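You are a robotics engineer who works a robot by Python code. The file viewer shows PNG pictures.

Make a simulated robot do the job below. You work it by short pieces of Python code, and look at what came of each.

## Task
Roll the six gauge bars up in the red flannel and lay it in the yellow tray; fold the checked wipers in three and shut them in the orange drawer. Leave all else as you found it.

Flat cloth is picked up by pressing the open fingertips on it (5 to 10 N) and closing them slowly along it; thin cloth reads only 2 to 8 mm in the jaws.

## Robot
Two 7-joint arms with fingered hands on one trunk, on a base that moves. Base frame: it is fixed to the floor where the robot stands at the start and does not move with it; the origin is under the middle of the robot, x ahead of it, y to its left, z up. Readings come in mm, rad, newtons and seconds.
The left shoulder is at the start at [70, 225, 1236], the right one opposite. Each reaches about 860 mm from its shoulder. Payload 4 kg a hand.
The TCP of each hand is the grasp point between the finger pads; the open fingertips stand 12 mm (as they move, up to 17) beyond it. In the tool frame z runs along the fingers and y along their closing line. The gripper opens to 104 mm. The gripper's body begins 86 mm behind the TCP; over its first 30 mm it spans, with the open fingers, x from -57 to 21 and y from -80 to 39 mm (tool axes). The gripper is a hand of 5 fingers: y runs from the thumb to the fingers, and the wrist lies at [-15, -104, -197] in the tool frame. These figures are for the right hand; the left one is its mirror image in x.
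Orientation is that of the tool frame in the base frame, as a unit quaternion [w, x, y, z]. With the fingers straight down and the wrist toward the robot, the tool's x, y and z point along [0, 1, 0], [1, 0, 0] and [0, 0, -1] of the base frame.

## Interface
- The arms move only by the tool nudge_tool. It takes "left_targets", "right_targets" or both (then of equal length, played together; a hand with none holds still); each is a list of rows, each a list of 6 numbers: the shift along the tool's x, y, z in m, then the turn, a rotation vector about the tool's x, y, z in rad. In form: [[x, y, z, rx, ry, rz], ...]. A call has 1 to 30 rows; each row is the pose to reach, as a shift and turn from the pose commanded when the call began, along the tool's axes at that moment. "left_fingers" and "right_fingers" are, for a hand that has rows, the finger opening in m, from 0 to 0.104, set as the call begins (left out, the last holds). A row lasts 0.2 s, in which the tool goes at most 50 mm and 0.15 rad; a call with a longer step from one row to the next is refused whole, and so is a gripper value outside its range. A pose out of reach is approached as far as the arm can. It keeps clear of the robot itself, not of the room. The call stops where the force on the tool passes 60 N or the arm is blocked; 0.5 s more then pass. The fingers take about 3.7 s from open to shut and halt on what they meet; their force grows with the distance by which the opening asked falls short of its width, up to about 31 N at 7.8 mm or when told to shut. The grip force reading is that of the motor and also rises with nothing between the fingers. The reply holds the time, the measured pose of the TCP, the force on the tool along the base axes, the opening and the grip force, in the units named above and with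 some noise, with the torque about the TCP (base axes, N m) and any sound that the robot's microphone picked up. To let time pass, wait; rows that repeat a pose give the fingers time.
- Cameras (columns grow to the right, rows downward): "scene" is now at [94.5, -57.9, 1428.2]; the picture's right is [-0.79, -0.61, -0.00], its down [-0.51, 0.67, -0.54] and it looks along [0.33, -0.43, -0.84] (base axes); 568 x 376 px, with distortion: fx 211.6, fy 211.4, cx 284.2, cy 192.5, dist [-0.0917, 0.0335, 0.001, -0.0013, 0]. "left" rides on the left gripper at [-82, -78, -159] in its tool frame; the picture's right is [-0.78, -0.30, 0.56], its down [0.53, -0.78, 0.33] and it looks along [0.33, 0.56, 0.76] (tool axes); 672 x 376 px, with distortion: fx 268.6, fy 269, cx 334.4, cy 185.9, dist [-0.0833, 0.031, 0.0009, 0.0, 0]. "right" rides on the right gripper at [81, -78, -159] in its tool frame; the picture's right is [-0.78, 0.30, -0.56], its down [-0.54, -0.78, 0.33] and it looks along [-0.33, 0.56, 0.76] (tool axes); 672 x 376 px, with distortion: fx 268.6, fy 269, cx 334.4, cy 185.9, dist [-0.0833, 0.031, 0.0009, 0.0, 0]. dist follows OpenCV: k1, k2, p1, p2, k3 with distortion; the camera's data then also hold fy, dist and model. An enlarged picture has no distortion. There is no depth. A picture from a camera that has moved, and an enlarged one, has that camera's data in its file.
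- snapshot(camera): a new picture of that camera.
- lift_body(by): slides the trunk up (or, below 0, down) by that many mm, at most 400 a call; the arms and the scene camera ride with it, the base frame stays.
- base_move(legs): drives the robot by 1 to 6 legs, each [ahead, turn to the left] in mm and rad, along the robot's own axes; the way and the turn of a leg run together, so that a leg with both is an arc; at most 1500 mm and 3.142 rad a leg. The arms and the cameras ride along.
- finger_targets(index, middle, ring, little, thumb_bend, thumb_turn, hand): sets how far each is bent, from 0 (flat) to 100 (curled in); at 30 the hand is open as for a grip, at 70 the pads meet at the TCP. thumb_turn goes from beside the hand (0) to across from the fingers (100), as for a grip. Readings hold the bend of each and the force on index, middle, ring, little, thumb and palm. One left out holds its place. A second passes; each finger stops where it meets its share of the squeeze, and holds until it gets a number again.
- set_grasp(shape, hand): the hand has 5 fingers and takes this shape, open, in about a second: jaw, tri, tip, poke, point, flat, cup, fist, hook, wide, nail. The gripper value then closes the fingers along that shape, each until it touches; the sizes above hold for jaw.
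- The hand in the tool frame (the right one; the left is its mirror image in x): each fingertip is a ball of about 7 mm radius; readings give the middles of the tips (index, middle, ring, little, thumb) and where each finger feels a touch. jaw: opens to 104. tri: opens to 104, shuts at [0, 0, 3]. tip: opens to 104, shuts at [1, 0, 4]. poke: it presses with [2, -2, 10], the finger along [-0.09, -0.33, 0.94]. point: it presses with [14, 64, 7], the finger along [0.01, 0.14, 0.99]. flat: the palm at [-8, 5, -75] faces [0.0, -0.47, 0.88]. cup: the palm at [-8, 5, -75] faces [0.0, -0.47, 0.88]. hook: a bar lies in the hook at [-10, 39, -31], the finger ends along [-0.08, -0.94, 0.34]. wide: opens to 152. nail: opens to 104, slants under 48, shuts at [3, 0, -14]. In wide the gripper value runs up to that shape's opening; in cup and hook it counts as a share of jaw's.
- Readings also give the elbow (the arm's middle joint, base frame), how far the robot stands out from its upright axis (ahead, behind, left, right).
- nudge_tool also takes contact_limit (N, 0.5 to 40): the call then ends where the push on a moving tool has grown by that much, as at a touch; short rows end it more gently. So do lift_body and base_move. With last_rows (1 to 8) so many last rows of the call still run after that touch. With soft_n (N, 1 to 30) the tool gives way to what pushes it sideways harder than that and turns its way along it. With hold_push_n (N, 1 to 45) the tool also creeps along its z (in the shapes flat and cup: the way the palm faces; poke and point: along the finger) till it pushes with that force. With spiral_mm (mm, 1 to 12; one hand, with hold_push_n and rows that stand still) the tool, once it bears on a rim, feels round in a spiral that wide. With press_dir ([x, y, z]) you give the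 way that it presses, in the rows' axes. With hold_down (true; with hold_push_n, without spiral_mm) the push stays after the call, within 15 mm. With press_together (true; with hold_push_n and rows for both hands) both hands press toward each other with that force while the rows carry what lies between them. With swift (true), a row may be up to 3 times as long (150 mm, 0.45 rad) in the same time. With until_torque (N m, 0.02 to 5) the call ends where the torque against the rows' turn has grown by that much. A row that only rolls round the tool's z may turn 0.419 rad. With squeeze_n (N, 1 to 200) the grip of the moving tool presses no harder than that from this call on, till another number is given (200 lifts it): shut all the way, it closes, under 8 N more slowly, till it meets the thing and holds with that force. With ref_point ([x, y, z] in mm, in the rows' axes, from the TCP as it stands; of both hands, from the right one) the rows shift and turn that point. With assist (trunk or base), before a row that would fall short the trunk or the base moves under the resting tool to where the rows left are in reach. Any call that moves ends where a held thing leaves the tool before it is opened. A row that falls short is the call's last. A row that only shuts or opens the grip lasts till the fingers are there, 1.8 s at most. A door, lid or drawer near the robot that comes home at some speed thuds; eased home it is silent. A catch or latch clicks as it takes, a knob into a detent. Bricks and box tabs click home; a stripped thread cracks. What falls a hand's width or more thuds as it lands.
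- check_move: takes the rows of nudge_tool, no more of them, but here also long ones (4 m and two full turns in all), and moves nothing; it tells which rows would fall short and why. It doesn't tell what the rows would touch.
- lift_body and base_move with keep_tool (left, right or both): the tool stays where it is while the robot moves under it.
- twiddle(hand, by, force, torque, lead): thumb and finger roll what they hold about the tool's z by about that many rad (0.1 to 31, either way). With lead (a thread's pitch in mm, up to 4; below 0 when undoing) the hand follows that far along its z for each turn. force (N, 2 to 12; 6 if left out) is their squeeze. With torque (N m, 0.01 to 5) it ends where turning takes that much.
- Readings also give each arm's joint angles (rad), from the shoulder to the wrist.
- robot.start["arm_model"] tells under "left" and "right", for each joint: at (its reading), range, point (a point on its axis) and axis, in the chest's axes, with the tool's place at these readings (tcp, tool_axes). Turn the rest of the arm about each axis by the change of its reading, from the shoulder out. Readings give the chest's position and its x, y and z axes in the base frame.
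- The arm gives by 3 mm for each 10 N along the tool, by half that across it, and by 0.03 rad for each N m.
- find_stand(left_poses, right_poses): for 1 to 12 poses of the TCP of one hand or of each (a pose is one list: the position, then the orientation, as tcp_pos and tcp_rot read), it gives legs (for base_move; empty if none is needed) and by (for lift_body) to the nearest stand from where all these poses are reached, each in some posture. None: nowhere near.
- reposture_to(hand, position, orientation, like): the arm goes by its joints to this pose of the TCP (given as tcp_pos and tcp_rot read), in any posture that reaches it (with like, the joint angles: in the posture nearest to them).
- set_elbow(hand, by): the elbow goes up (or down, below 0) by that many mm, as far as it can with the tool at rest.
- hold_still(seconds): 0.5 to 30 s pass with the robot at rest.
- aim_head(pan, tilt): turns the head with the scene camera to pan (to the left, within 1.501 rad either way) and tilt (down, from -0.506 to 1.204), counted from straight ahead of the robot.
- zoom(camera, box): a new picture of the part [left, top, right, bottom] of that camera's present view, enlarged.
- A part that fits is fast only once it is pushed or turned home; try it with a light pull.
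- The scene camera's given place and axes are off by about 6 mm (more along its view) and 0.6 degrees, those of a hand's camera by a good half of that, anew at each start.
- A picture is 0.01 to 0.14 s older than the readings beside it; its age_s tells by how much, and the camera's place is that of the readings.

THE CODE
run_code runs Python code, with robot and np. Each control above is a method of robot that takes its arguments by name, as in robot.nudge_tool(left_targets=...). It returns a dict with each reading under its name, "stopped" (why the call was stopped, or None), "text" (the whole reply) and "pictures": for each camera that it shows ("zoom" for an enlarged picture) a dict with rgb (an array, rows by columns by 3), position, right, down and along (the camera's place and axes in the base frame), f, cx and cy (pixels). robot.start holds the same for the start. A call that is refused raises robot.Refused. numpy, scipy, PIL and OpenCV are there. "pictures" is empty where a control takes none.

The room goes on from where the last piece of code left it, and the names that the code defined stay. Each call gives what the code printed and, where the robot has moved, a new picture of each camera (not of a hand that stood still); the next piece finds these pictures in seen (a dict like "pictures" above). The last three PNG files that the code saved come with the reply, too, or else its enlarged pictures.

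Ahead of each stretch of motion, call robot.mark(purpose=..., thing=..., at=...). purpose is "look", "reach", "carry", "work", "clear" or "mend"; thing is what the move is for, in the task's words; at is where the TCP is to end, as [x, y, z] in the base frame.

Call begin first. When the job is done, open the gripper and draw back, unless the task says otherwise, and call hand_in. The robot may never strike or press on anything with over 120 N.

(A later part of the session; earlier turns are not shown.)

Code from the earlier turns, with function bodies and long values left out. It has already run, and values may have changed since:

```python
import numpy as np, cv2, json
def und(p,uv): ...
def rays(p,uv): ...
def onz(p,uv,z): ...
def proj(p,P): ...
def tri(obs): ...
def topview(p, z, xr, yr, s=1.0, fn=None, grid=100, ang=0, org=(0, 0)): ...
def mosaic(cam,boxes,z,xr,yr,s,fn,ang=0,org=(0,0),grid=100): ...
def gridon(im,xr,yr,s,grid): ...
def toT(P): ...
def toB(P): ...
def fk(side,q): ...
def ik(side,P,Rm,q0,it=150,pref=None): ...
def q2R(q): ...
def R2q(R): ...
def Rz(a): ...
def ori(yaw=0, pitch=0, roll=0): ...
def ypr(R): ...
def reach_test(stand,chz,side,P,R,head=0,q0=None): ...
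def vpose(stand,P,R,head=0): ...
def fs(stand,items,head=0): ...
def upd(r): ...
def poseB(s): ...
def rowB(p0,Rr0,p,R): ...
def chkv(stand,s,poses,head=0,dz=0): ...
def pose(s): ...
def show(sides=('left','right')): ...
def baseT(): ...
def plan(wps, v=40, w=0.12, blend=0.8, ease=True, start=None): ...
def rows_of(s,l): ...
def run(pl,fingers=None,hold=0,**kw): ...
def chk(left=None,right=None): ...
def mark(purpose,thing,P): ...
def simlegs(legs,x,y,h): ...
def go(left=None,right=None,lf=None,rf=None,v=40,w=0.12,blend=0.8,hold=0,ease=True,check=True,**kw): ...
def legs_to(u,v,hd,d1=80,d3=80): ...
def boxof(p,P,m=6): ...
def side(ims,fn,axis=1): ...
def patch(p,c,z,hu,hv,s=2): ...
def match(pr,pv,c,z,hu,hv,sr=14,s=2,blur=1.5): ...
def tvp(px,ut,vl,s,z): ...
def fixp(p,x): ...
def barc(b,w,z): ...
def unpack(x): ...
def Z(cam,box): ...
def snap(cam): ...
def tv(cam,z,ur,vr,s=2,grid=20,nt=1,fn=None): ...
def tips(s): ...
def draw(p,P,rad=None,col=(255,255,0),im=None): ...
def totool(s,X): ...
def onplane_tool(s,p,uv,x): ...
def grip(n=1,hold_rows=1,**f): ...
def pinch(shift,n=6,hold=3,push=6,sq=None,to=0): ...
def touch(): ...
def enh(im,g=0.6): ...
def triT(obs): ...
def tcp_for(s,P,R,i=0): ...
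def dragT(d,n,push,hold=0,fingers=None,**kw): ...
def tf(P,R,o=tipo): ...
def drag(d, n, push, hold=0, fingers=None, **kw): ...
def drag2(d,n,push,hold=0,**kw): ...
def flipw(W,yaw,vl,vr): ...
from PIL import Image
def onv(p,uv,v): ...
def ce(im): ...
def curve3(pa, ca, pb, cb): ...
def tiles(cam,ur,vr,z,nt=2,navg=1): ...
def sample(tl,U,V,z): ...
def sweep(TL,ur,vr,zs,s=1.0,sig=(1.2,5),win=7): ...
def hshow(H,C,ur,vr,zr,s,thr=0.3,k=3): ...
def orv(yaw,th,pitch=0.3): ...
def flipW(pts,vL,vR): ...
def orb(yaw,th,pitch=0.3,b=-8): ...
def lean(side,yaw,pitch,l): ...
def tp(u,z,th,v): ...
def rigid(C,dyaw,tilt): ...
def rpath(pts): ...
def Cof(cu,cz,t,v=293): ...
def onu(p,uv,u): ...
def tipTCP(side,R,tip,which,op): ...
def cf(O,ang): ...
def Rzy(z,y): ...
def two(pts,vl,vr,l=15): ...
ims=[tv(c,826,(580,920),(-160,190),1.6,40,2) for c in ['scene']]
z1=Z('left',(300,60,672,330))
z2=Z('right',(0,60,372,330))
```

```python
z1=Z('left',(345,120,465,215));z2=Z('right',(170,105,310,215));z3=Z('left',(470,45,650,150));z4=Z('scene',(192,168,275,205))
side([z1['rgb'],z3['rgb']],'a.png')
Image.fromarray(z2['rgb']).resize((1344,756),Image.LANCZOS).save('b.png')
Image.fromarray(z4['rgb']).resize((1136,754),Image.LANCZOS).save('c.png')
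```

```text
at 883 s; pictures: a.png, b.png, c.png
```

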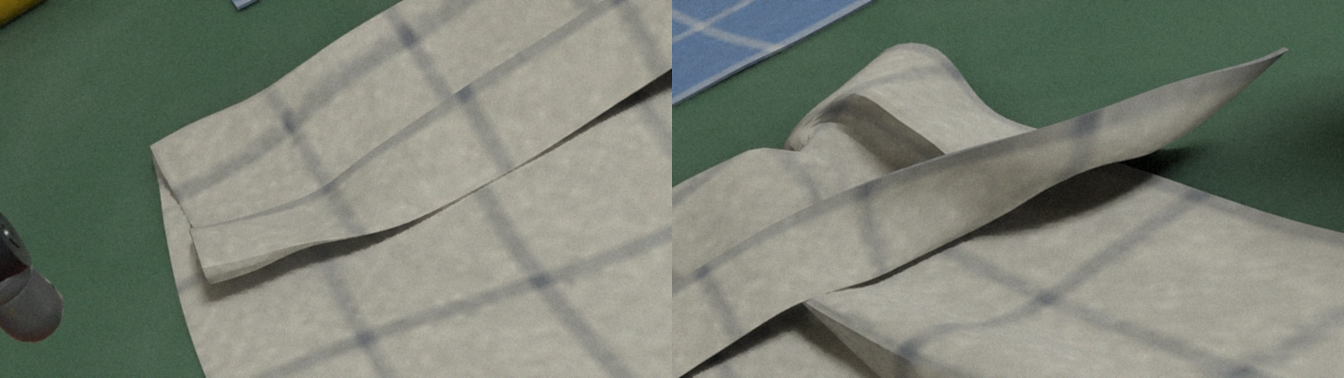

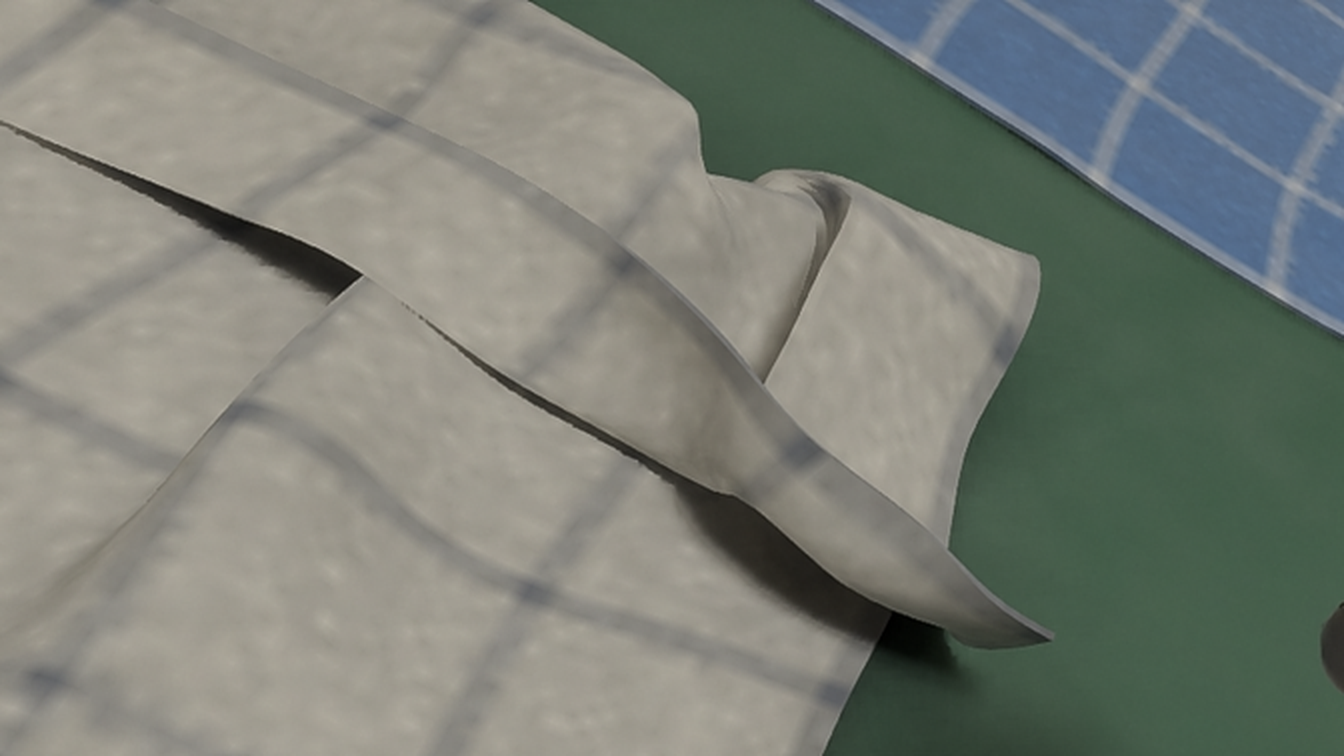

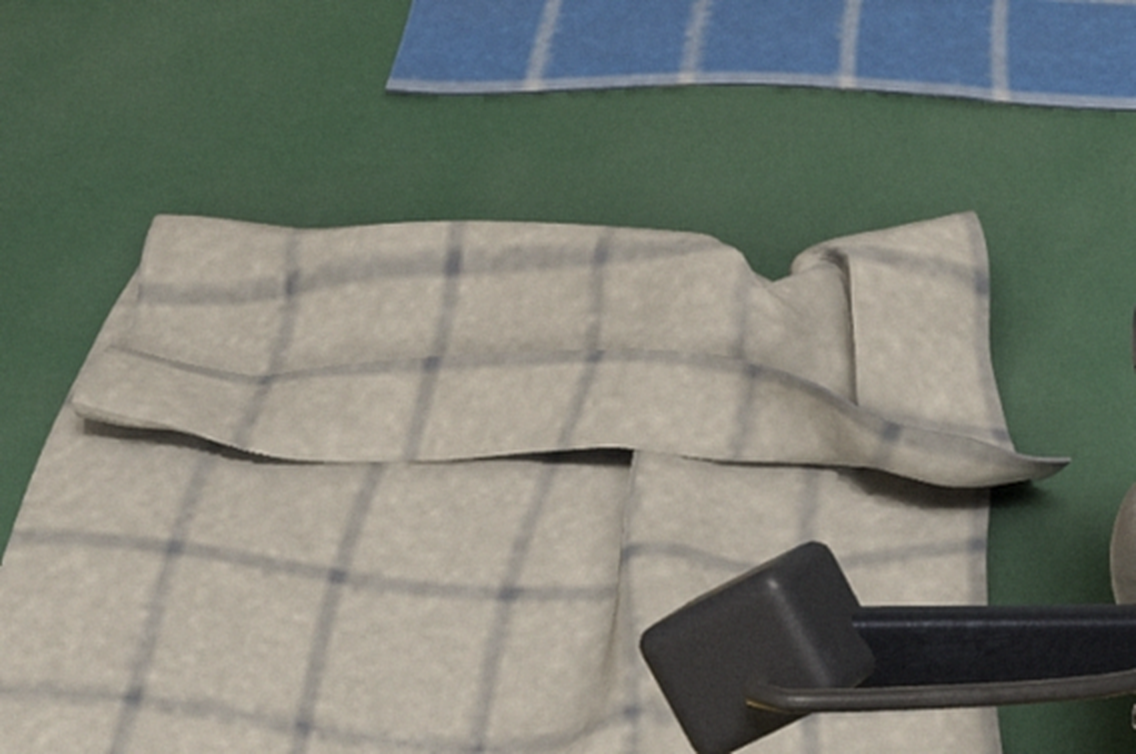

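```python
for n,a,b in [('B',(1054,637),(1070,460)),('h225',(800,452),(892,433)),('h180',(628,263),(750,371)),('h135',(385,122),(597,355)),('c225',(740,495),(872,468)),('c180',(497,376),(738,460)),('c135',(228,215),(562,452)),('pleat',(850,200),(848,255)),('pl2',(765,385),(856,405)),('ridge',(238,408),(630,548)),('foldR',(1036,260),(975,213))]:
    print(n,triT([(z2,np.array(a)/2),(z4,np.array(b)/2)]))
for n,a,b in [('h90',(463,93),(432,360)),('h45',(330,190),(265,380)),('A',(190,230),(113,347)),('c90',(508,172),(412,462)),('c45',(357,236),(235,445)),('cA',(210,282),(76,412)),('f90',(405,35),(452,266))]:
    print(n,triT([(z1,np.array(a)),(z4,np.array(b)/2)]))
```

```text
B (array([ 774.2, -123.3,  834.1]), array([0.3, 0.3]))
h225 (array([781. , -76.4, 836.6]), array([1.8, 1.8]))
h180 (array([793. , -40.1, 844.8]), array([1.6, 1.6]))
h135 (array([795.3,  -0.7, 846.2]), array([2.5, 2.5]))
c225 (array([780.6, -70.4, 822.4]), array([1.3, 1.3]))
c180 (array([764. , -38.3, 842.4]), array([4., 4.]))
c135 (array([759.7,   1. , 850.7]), array([2.3, 2.3]))
pleat (array([833.8, -60.9, 844.8]), array([1.9, 1.9]))
pl2 (array([785.2, -67.3, 842.2]), array([1.9, 1.9]))
ridge (array([718.2, -25. , 867.3]), array([2.1, 2.1]))
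foldR (array([859.7, -92.3, 834.1]), array([1.4, 1.4]))
h90 (array([806.8,  44.6, 831.9]), array([0.2, 0.2]))
h45 (array([804.6,  89.2, 825.7]), array([0.5, 0.5]))
A (array([813.6, 130.6, 829.2]), array([0.4, 0.4]))
c90 (array([780.9,  47.2, 822.2]), array([0., 0.]))
c45 (array([779.7,  90.4, 829.5]), array([0.5, 0.5]))
cA (array([787.1, 131.7, 833.3]), array([0.5, 0.5]))
f90 (array([840.2,  45.5, 832.8]), array([0.6, 0.6]))
at 883 s; pictures: none, as the robot has not moved
```

```python
GR=lean('right',0,0,12)
mark('mend','white wiper, flap corner',(775,-110,835))
go(right=[((770,-116,862),GR),((775,-110,835),GR)],rf=26,v=[20,8],hold=1);print(tips('right'))
z2=Z('right',(250,160,410,300));a=z2['rgb']
grip(n=6,right=0,squeeze_n=14);show(['right'])
z2=Z('right',(250,160,410,300));side([a,z2['rgb']],'a.png')
```

```text
[[ 795.71 -109.08  831.74]
 [ 772.17 -128.56  879.54]
 [ 768.19 -145.98  883.99]
 [ 768.41 -157.93  888.18]
 [ 754.31 -109.27  831.95]]
t 888.6 stopped None
right [ 775.4 -109.7  835.4] ypr [-0.  -0.1 12.1] open 0.0 grip 14.1 F [-0.8  1.2  0.3] ff [0.1, 0.0, 0.0, 0.1, 0.1, 0.0] elb [ 581. -456. 1092.] q [1.26, 0.23, -1.69, 1.52, 0.61, -1.1, 1.63]
  > right joints allow a turn about the tool's z of: [1.571, -0.873]
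at 889 s; pictures: scene, right, a.png
```

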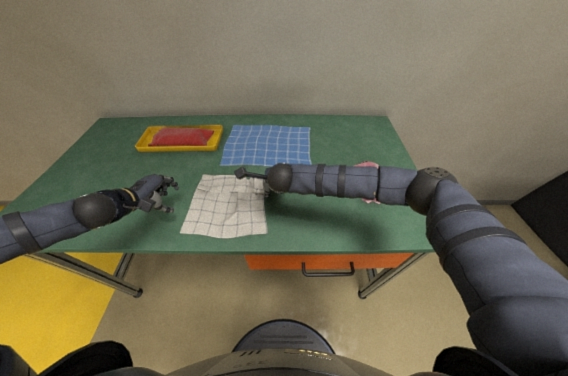

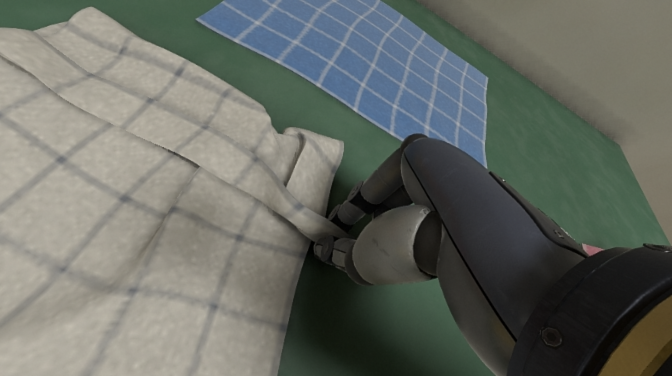

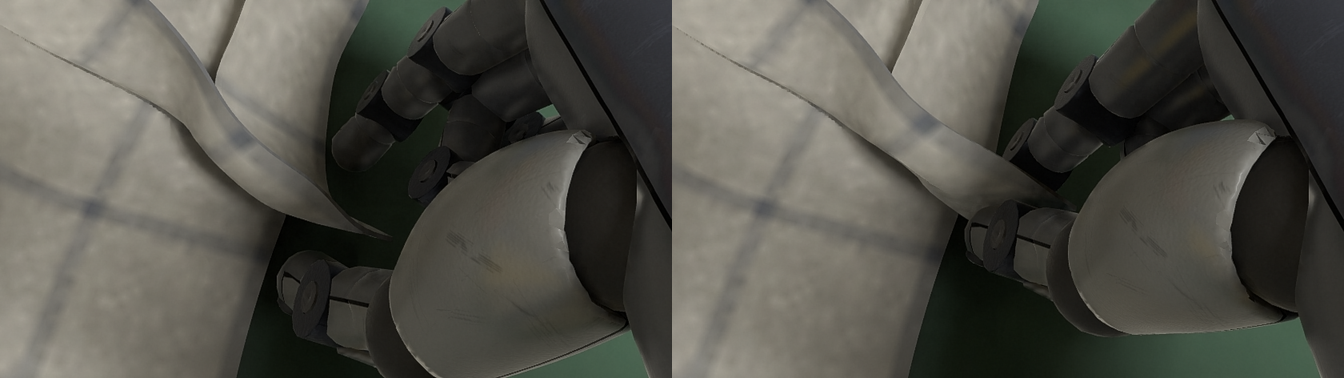

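```python
go(right=[((790,-110,892),lean('right',0,10,20))],v=10,hold=1);show(['right'])
z4=Z('scene',(192,160,280,205));Image.fromarray(z4['rgb']).resize((1136,754),Image.LANCZOS).save('a.png')
z1=Z('left',(340,20,660,215));Image.fromarray(z1['rgb']).resize((1344,756),Image.LANCZOS).save('b.png')
```

```text
t 890.8 stopped None
right [ 790.1 -110.1  891.6] ypr [-0.3  9.9 19.8] open 0.0 grip 13.9 F [-1.4  1.7  0.5] ff [0.0, 0.1, 0.1, 0.1, 0.0, 0.0] elb [ 576. -486. 1100.] q [1.27, 0.33, -1.64, 1.67, 0.42, -1.06, 1.76]
  > right joints allow a turn about the tool's z of: [2.443, -4.363]
at 892 s; pictures: scene, right, a.png, b.png
```

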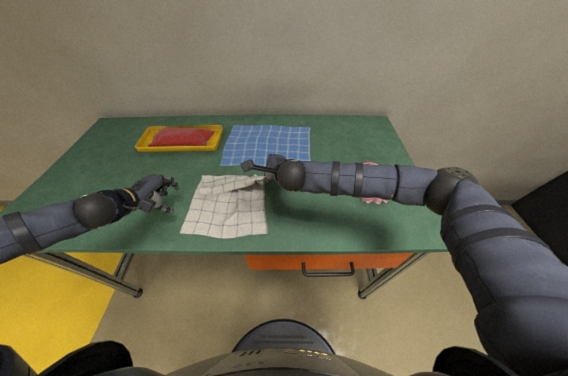

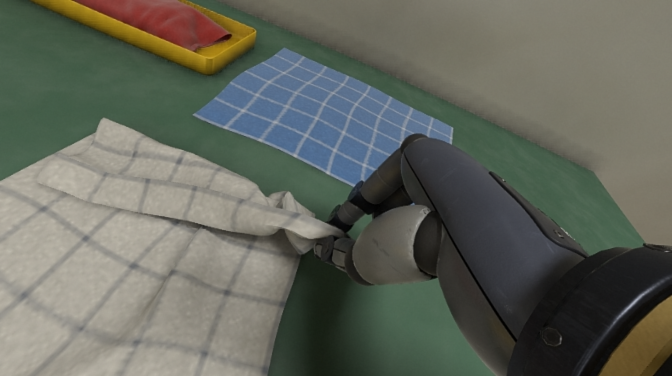

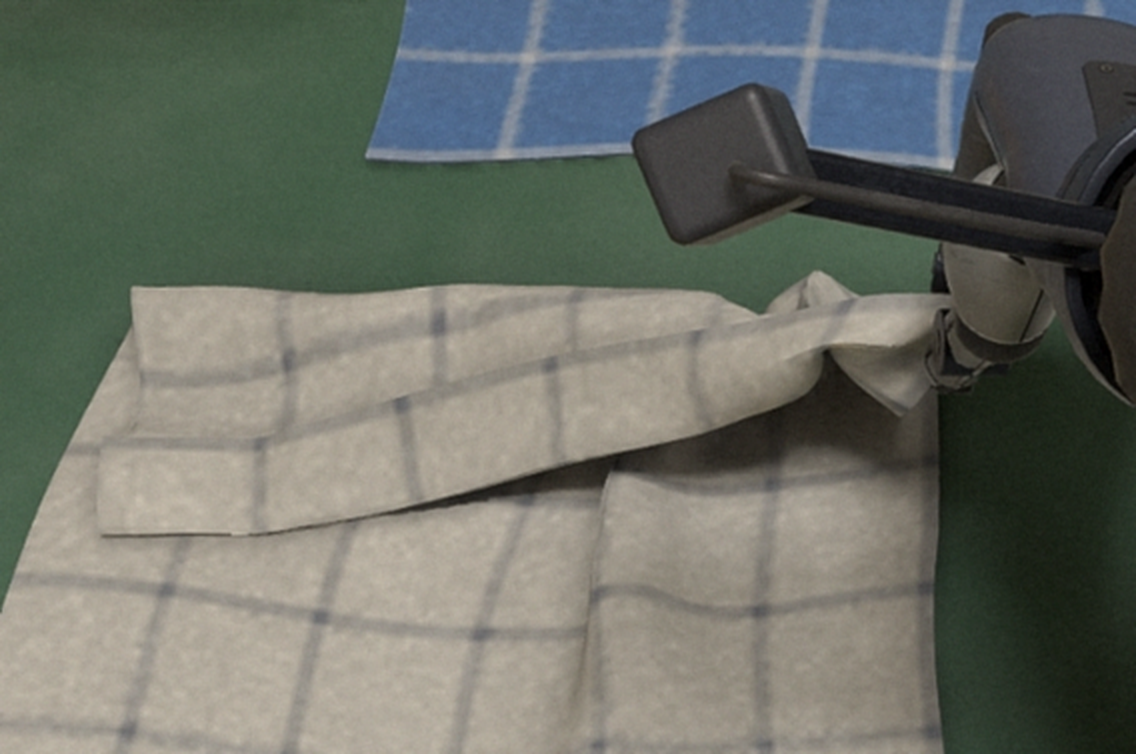

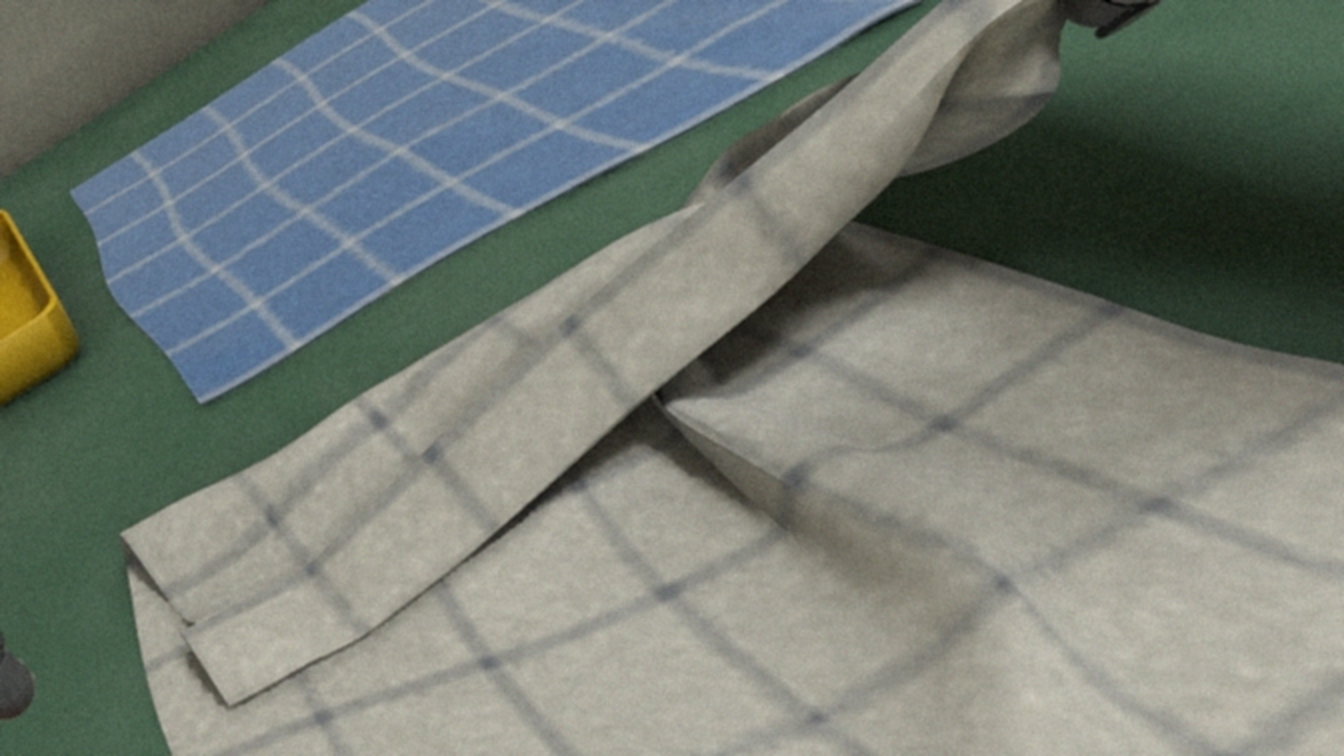

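```python
go(right=[((768,-112,874),lean('right',0,18,22)),((752,-112,848),lean('right',0,25,25))],v=9,hold=1);show(['right'])
z4=Z('scene',(192,165,280,210));Image.fromarray(z4['rgb']).resize((1136,754),Image.LANCZOS).save('a.png')
z1=Z('left',(340,20,672,215));Image.fromarray(z1['rgb']).resize((1344,756),Image.LANCZOS).save('b.png')
```

```text
t 896.9 stopped None
right [ 751.3 -111.5  847.9] ypr [-0.  24.8 25.2] open 0.0 grip 14.0 F [-0.7  0.3  1.2] ff [0.0, 0.0, 0.0, 0.1, 0.0, 0.0] elb [ 540. -508. 1035.] q [1.04, 0.4, -1.71, 1.78, -0.2, -1.06, 2.02]
  > right joints allow a turn about the tool's z of: [2.269, -5.934]
at 897 s; pictures: scene, right, a.png, b.png
```

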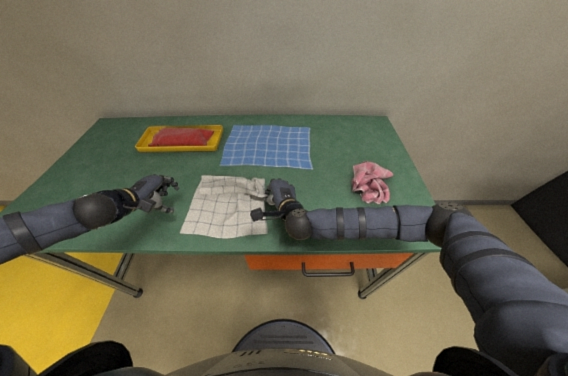

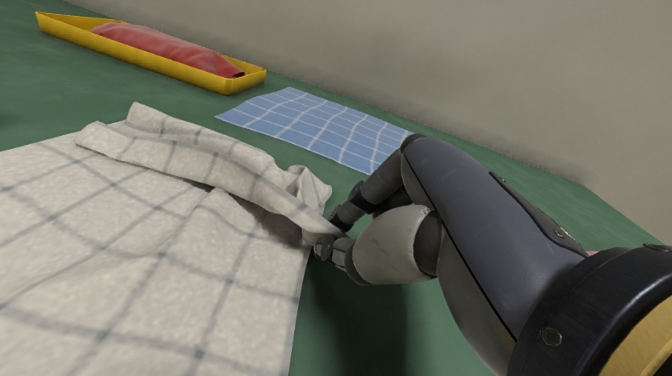

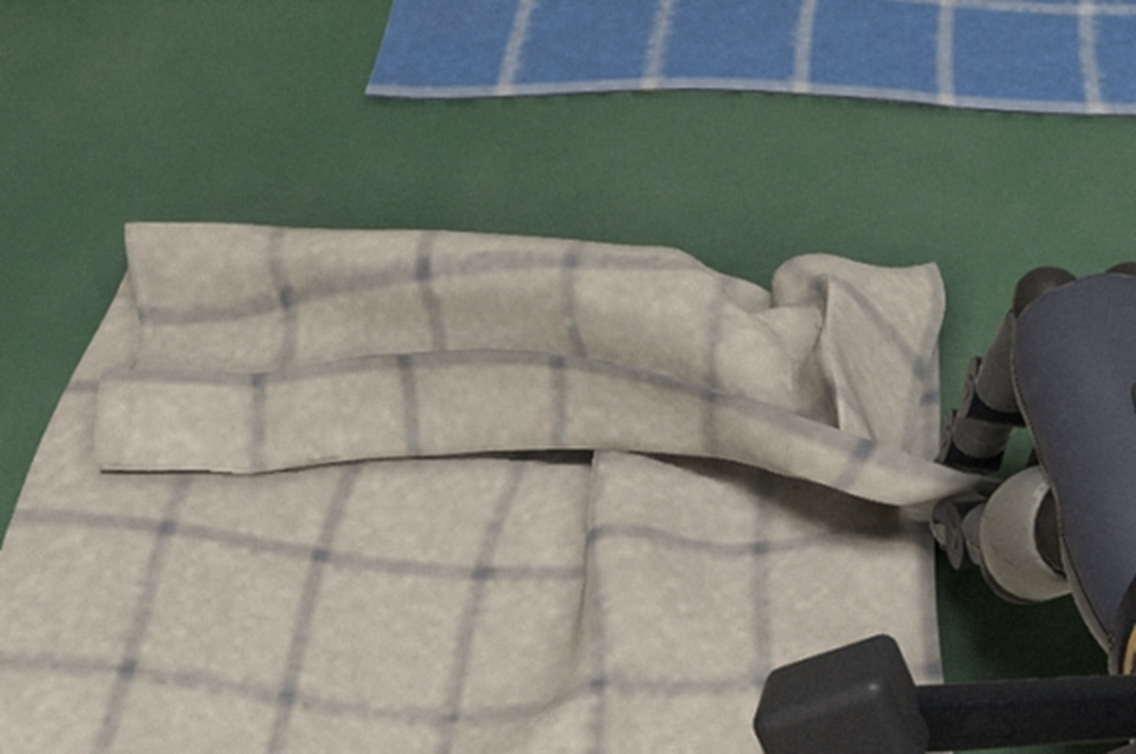

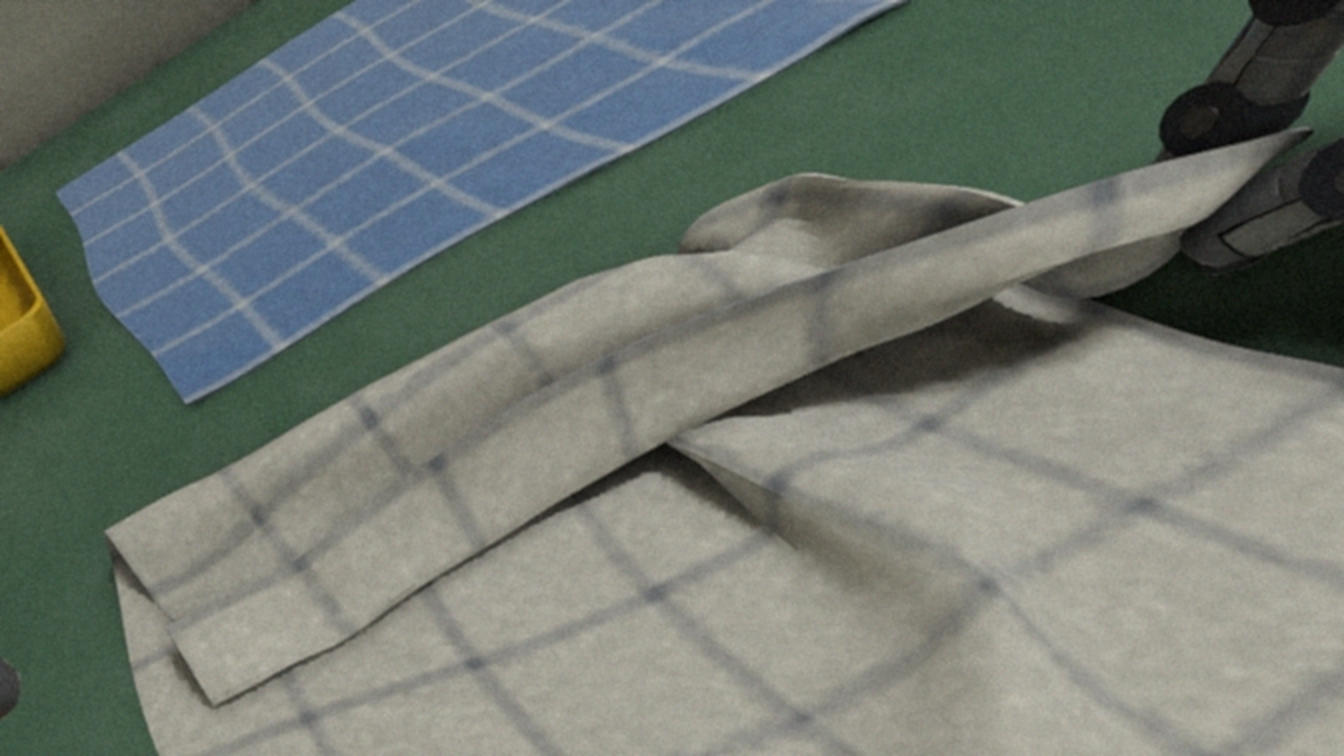

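```python
for n,a,b in [('h225',(1108,180),(865,445)),('h180',(818,280),(713,397)),('h135',(608,360),(558,358)),('h90',(437,462),(404,357)),('h45',(300,562),(258,377)),('A',(168,625),(99,376)),('cA',(215,705),(101,470)),('c45',(348,640),(255,473)),('c90',(492,543),(415,458)),('c135',(632,457),(560,450)),('c180',(822,365),(708,455)),('f135',(508,330),(572,262)),('f90',(370,415),(423,268)),('f45',(260,518),(285,297)),('foldL',(107,532),(125,224)),('ridge',(775,483),(597,535))]:
    print(n,triT([(z1,np.array(a)/2),(z4,np.array(b)/2)]))
```

```text
h225 (array([747.1, -89.6, 867.1]), array([0.1, 0.1]))
h180 (array([768.4, -47.9, 860.4]), array([0.2, 0.2]))
h135 (array([781.8,  -5.5, 858.7]), array([0.4, 0.4]))
h90 (array([789.7,  38.6, 848.9]), array([0.6, 0.6]))
h45 (array([793.2,  81.9, 836.3]), array([0.2, 0.2]))
A (array([791.2, 123.8, 840. ]), array([0.7, 0.7]))
cA (array([771.2, 123.2, 822.9]), array([0.2, 0.2]))
c45 (array([770.8,  81.5, 822.2]), array([0.5, 0.5]))
c90 (array([771.1,  36.6, 829.5]), array([0.2, 0.2]))
c135 (array([771.4,  -2.9, 833.4]), array([0., 0.]))
c180 (array([763. , -44.7, 841.1]), array([0.8, 0.8]))
f135 (array([822.8,  -1.7, 850.6]), array([0.5, 0.5]))
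f90 (array([825.7,  41.1, 845.2]), array([0., 0.]))
f45 (array([827.2,  83.4, 830. ]), array([0.7, 0.7]))
foldL (array([843.1, 128.5, 843.2]), array([0.3, 0.3]))
ridge (array([741.7, -17.5, 835.1]), array([0.3, 0.3]))
at 897 s; pictures: none, as the robot has not moved
```

```python
GL=lean('left',0,-6,14)
pts=[(812,50,875),(806,46,840),(792,48,833),(788,103,831.5)]
mark('mend','white wiper, flap corner',(766,103,836))
go(left=[(tipTCP('left',GL,p,'index',30),GL) for p in pts],lf=30,v=[25,10,6,9],hold=1);show(['left']);print(tips('left'))
z1=Z('left',(250,140,450,310));Image.fromarray(z1['rgb']).resize((1344,756),Image.LANCZOS).save('b.png')
z2=Z('right',(40,80,240,210));Image.fromarray(z2['rgb']).resize((1344,756),Image.LANCZOS).save('a.png')
```

```text
t 901.4 stopped None
left [765.7 104.8 836.7] ypr [ -0.1  -6.1 -13.6] open 29.6 grip 0.0 F [ 0.9  0.  -0.1] ff [0.0, 0.0, 0.0, 0.0, 0.0, 0.0] elb [ 439.  330. 1137.] q [1.24, 1.06, -1.63, 1.69, 1.1, -0.71, 0.9]
  > left joints allow a turn about the tool's z of: [0.349, -2.793]
[[786.73 104.45 830.8 ]
 [767.02 124.86 880.12]
 [763.65 141.91 885.03]
 [764.42 154.46 889.25]
 [742.46 104.25 836.25]]
at 901 s; pictures: scene, left, b.png, a.png
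```

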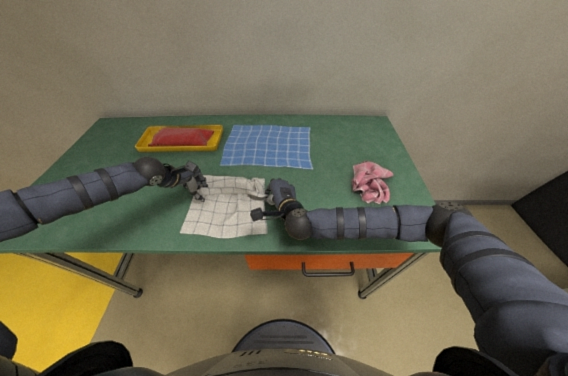

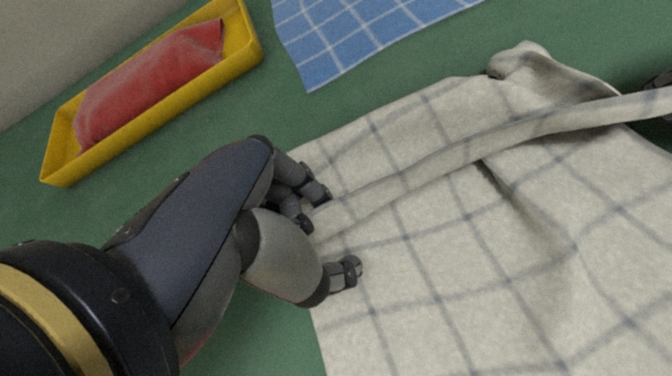

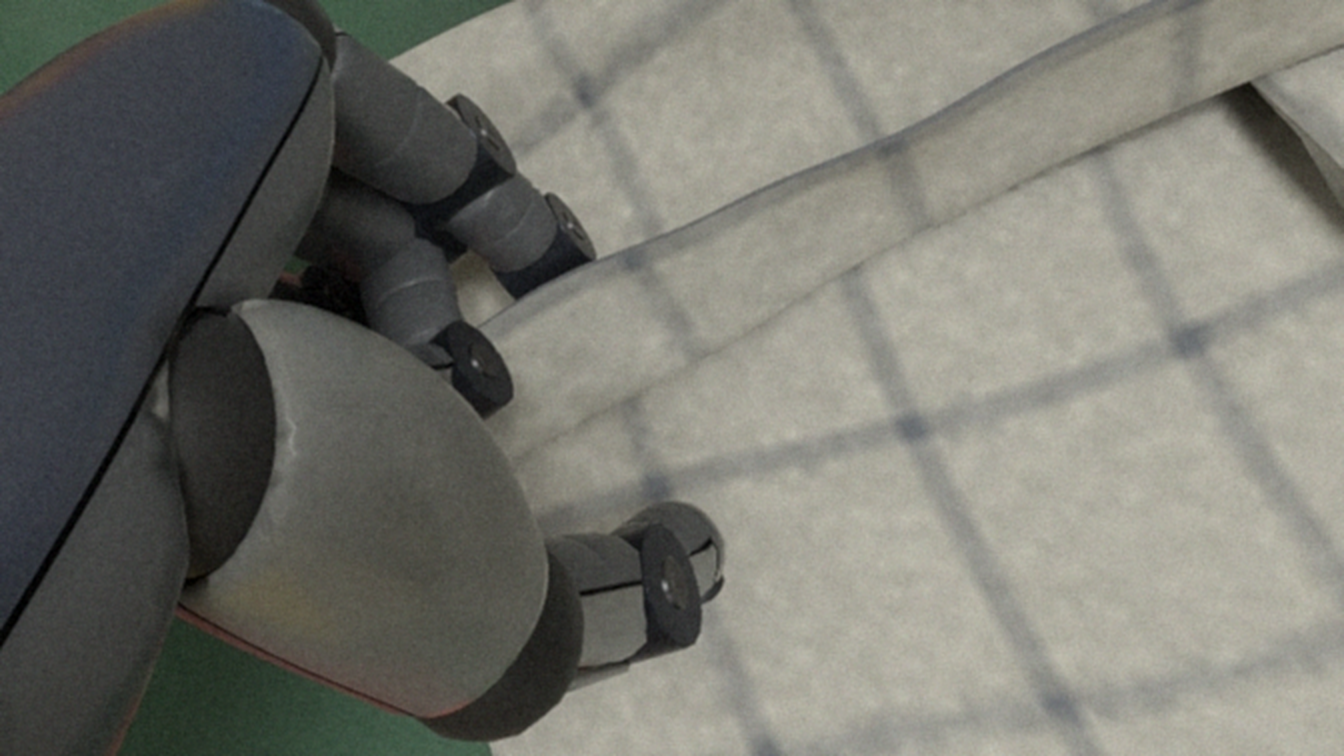

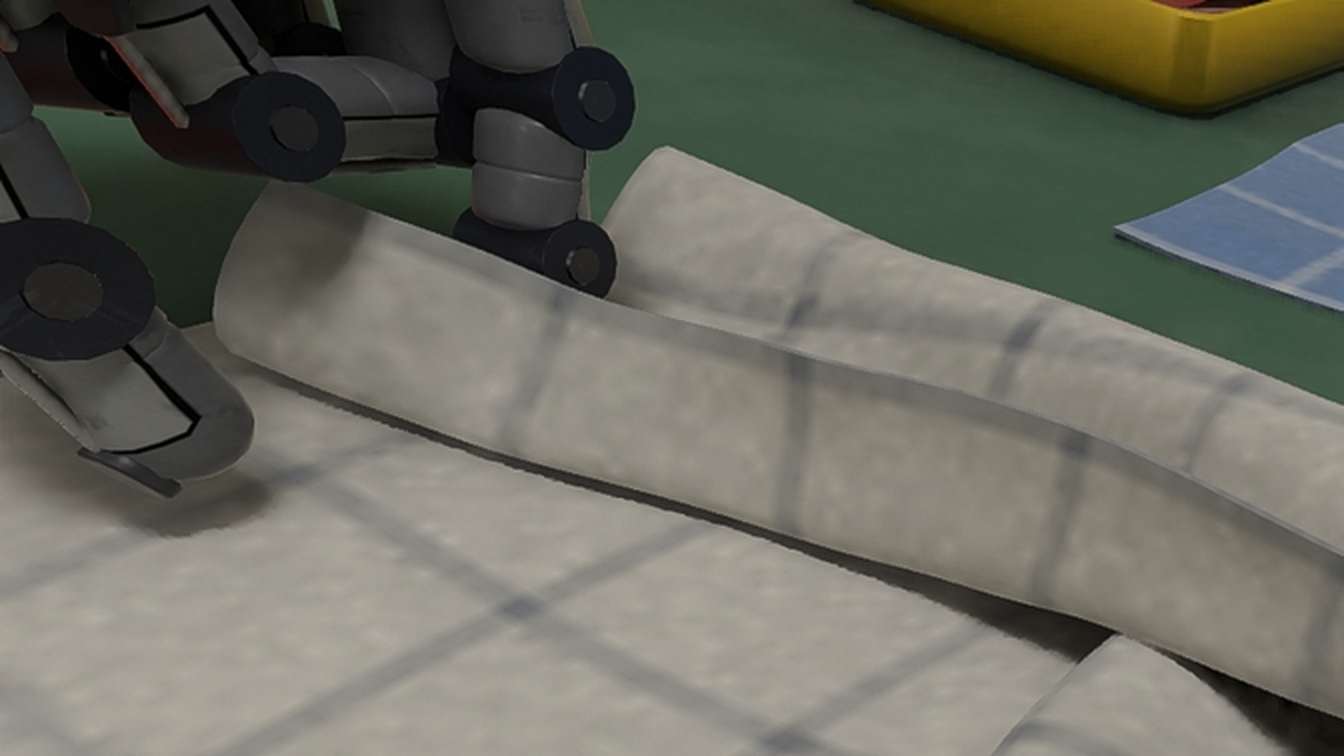

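```python
go(left=[((773,106,840),lean('left',0,-2,14))],lf=0,v=2,hold=4,squeeze_n=14);show(['left'])
z2=Z('right',(40,80,240,210));Image.fromarray(z2['rgb']).save('a.png')
go(left=[((785,118,900),lean('left',0,0,15)),((760,124,1000),lean('left',0,0,15))],right=[((785,-106,900),lean('right',0,8,20)),((760,-104,1000),lean('right',0,0,20))],v=[10,16],hold=2);show(['left','right'])
zs=Z('scene',(150,90,330,250));Image.fromarray(zs['rgb']).resize((1136,754),Image.LANCZOS).save('b.png')
```

```text
t 903.9 stopped None
left [772.7 105.5 840.1] ypr [ -0.1  -1.9 -14.1] open 0.0 grip 14.2 F [ 0.3  1.6 -0.3] ff [0.0, 0.1, 0.1, 0.0, 0.0, 0.0] elb [ 434.  333. 1134.] q [1.22, 1.08, -1.61, 1.71, 1.01, -0.65, 0.96]
  > left joints allow a turn about the tool's z of: [0.175, -2.793]
t 907.6 stopped None
left [ 760.1  124.6 1000.3] ypr [ -0.  -0. -15.] open 0.0 grip 14.0 F [ 1.6  2.5 -0.3] ff [0.0, 0.1, 0.0, 0.0, 0.0, 0.0] elb [ 394.  359. 1187.] q [1.48, 1.25, -1.49, 1.89, 1.3, -0.92, 0.81]
right [ 759.9 -103.9 1000.4] ypr [ 0.2  0.  19.8] open 0.0 grip 13.9 F [-0.8  0.6 -0.5] ff [0.1, 0.0, 0.0, 0.0, 0.1, 0.1] elb [ 589. -488. 1167.] q [1.48, 0.34, -1.51, 1.76, 0.86, -1.24, 1.63]
  > left joints allow a turn about the tool's z of: [3.142, -2.618]
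  > right joints allow a turn about the tool's z of: [2.094, -0.873]
at 908 s; pictures: scene, right, left, a.png, b.png
```

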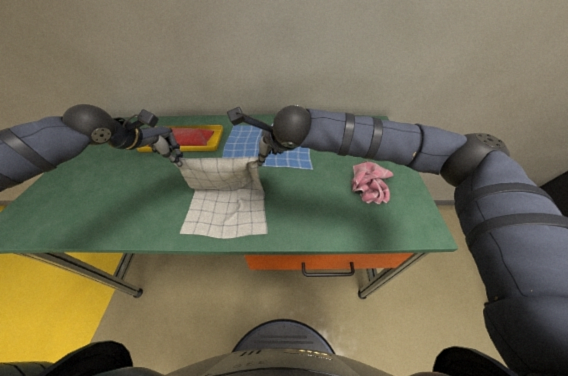

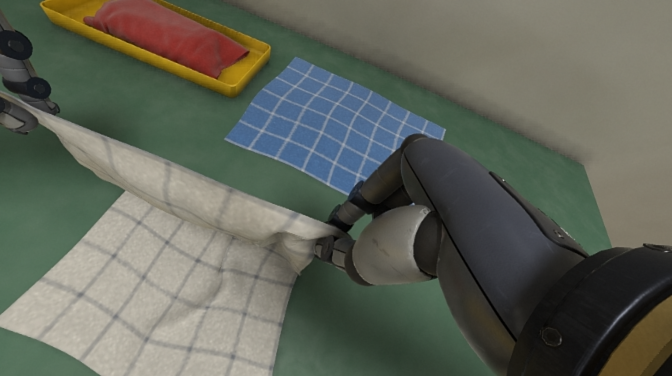

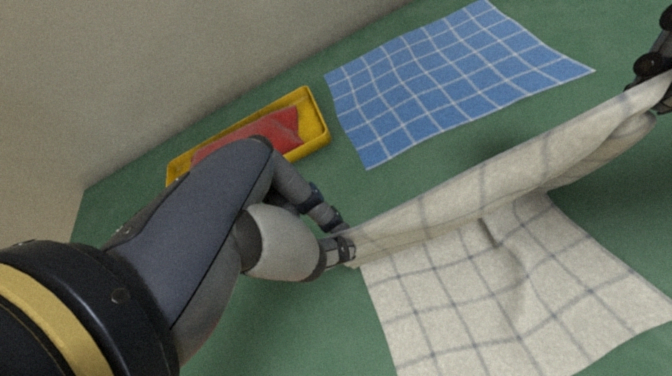

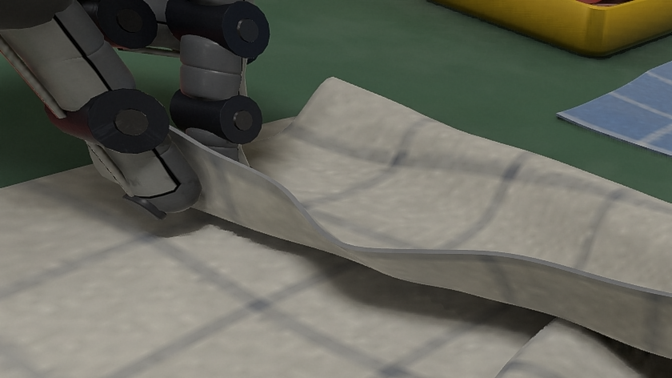

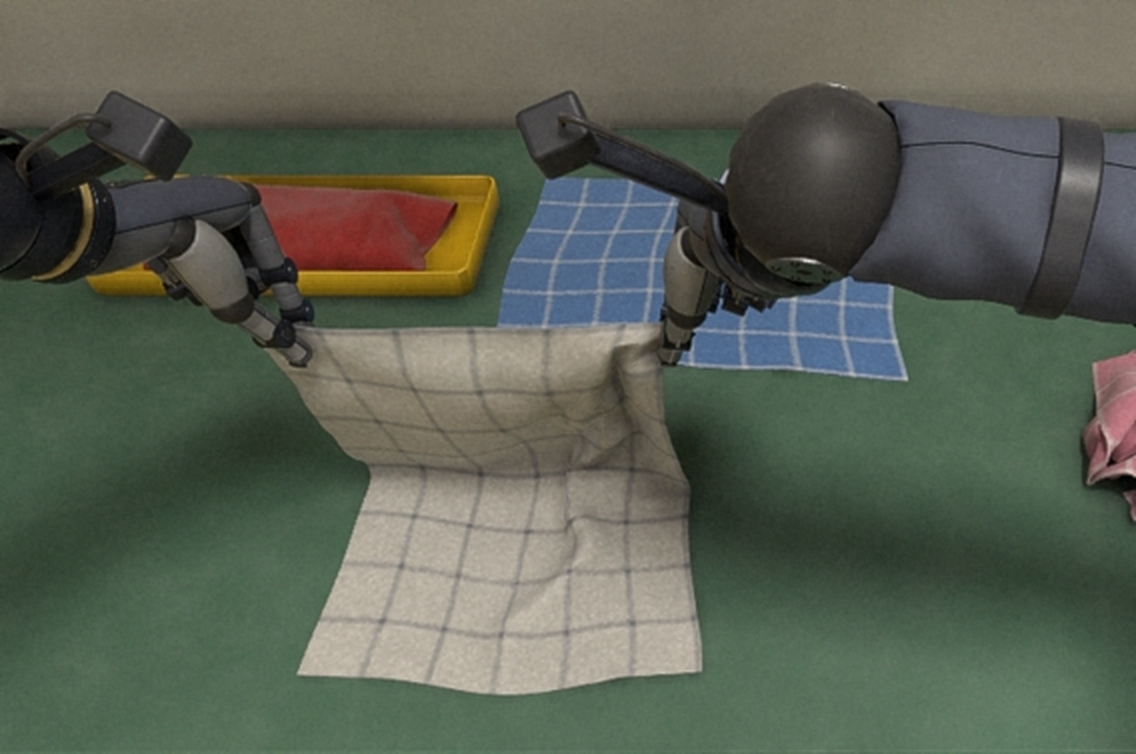

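```python
go(**two([(690,260,0),(625,368,0)],126,-104),v=22,w=0.08,hold=4);show(['left','right'])
zs=Z('scene',(110,40,350,280));Image.fromarray(zs['rgb']).resize((1136,754),Image.LANCZOS).save('b.png')
```

```text
t 914.3 stopped None
left [ 624.4  125.9 1194.9] ypr [ -0.    0.  -15.1] open 0.0 grip 14.0 F [1.2 0.4 0.1] ff [0.1, 0.0, 0.1, 0.0, 0.0, 0.0] elb [ 330.  376. 1220.] q [1.86, 1.44, -1.19, 2.15, 1.7, -1.47, 0.86]
right [ 624.9 -103.3 1193.7] ypr [-0.1  0.3 14.9] open 0.0 grip 14.5 F [-0.7  1.8 -1.2] ff [0.0, 0.1, 0.0, 0.0, 0.0, 0.0] elb [ 580. -462. 1295.] q [1.86, 0.25, -1.23, 1.98, 1.31, -1.73, 1.78]
  > left joints allow a turn about the tool's z of: [2.443, -2.618]
  > right joints allow a turn about the tool's z of: [2.094, -4.189]
at 914 s; pictures: scene, right, left, b.png
```

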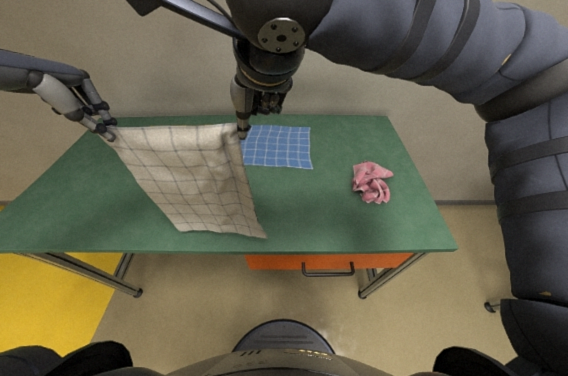

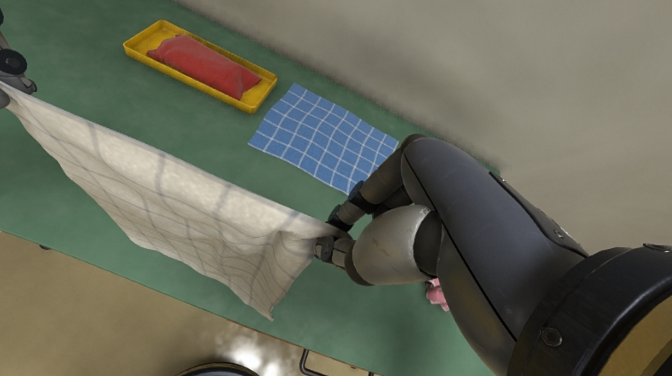

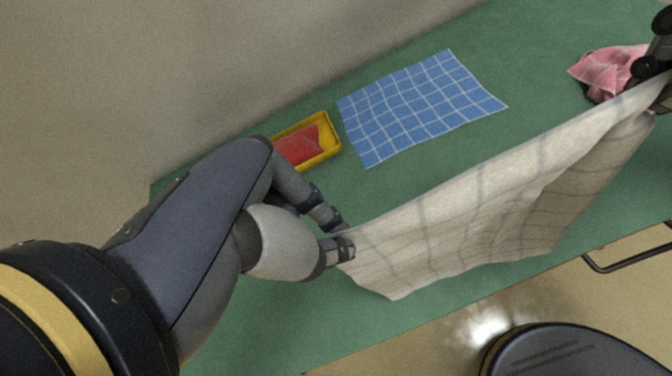

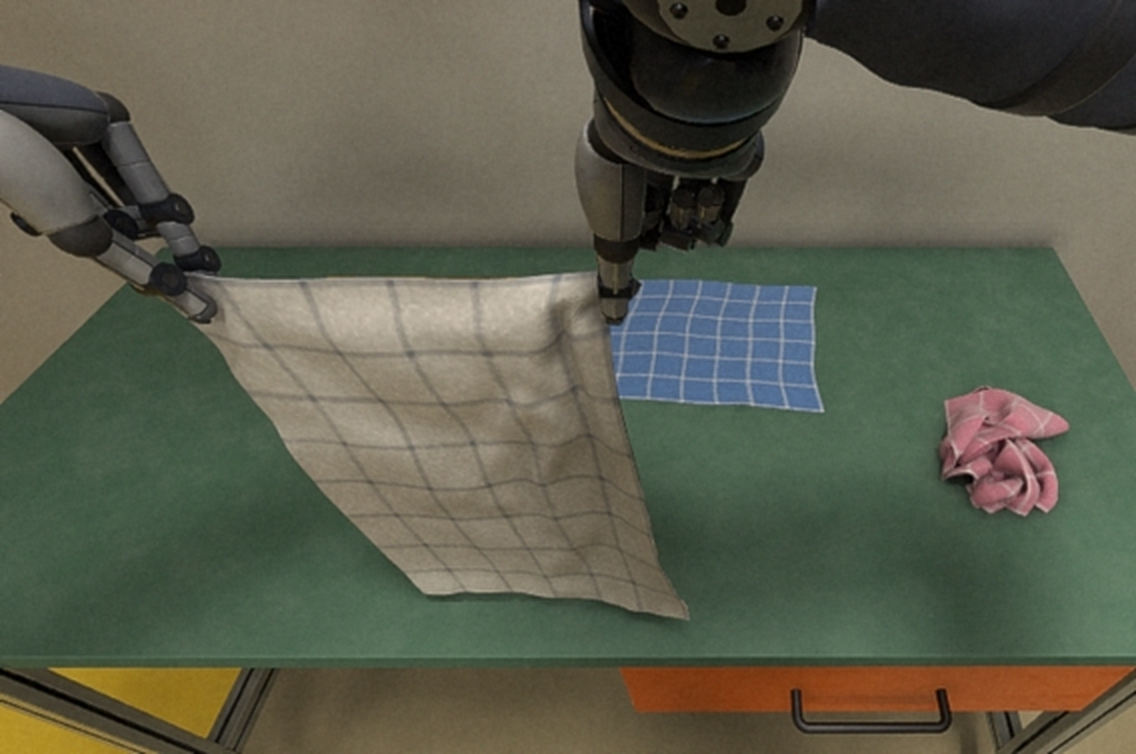

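```python
mark('carry','white wiper',(850,126,947))
go(**two([(595,350,-4),(640,315,-4),(745,232,-2),(850,122,0)],126,-104),v=[12,12,18,18],w=0.08,hold=1);show(['left','right'])
im=tv('scene',823,(540,940),(-220,240),2,40,3,'a.png')
```

```text
t 920.3 stopped None
left [850.8 126.8 948.7] ypr [  0.1  -0.1 -15.2] open 0.0 grip 14.3 F [1.  2.1 0.6] ff [0.0, 0.0, 0.1, 0.0, 0.1, 0.0] elb [ 464.  319. 1164.] q [1.4, 1.0, -1.51, 1.48, 1.35, -0.8, 0.64]
right [ 849.1 -103.5  949.1] ypr [ 0.1 -0.  15.1] open 0.0 grip 14.4 F [ 0.   0.  -0.5] ff [0.1, 0.0, 0.0, 0.1, 0.1, 0.0] elb [ 596. -442. 1147.] q [1.42, 0.19, -1.53, 1.33, 0.88, -1.09, 1.36]
  > left joints allow a turn about the tool's z of: [1.571, -2.269]
  > right joints allow a turn about the tool's z of: [1.222, -1.745]
at 922 s; pictures: scene, right, left, a.png
```

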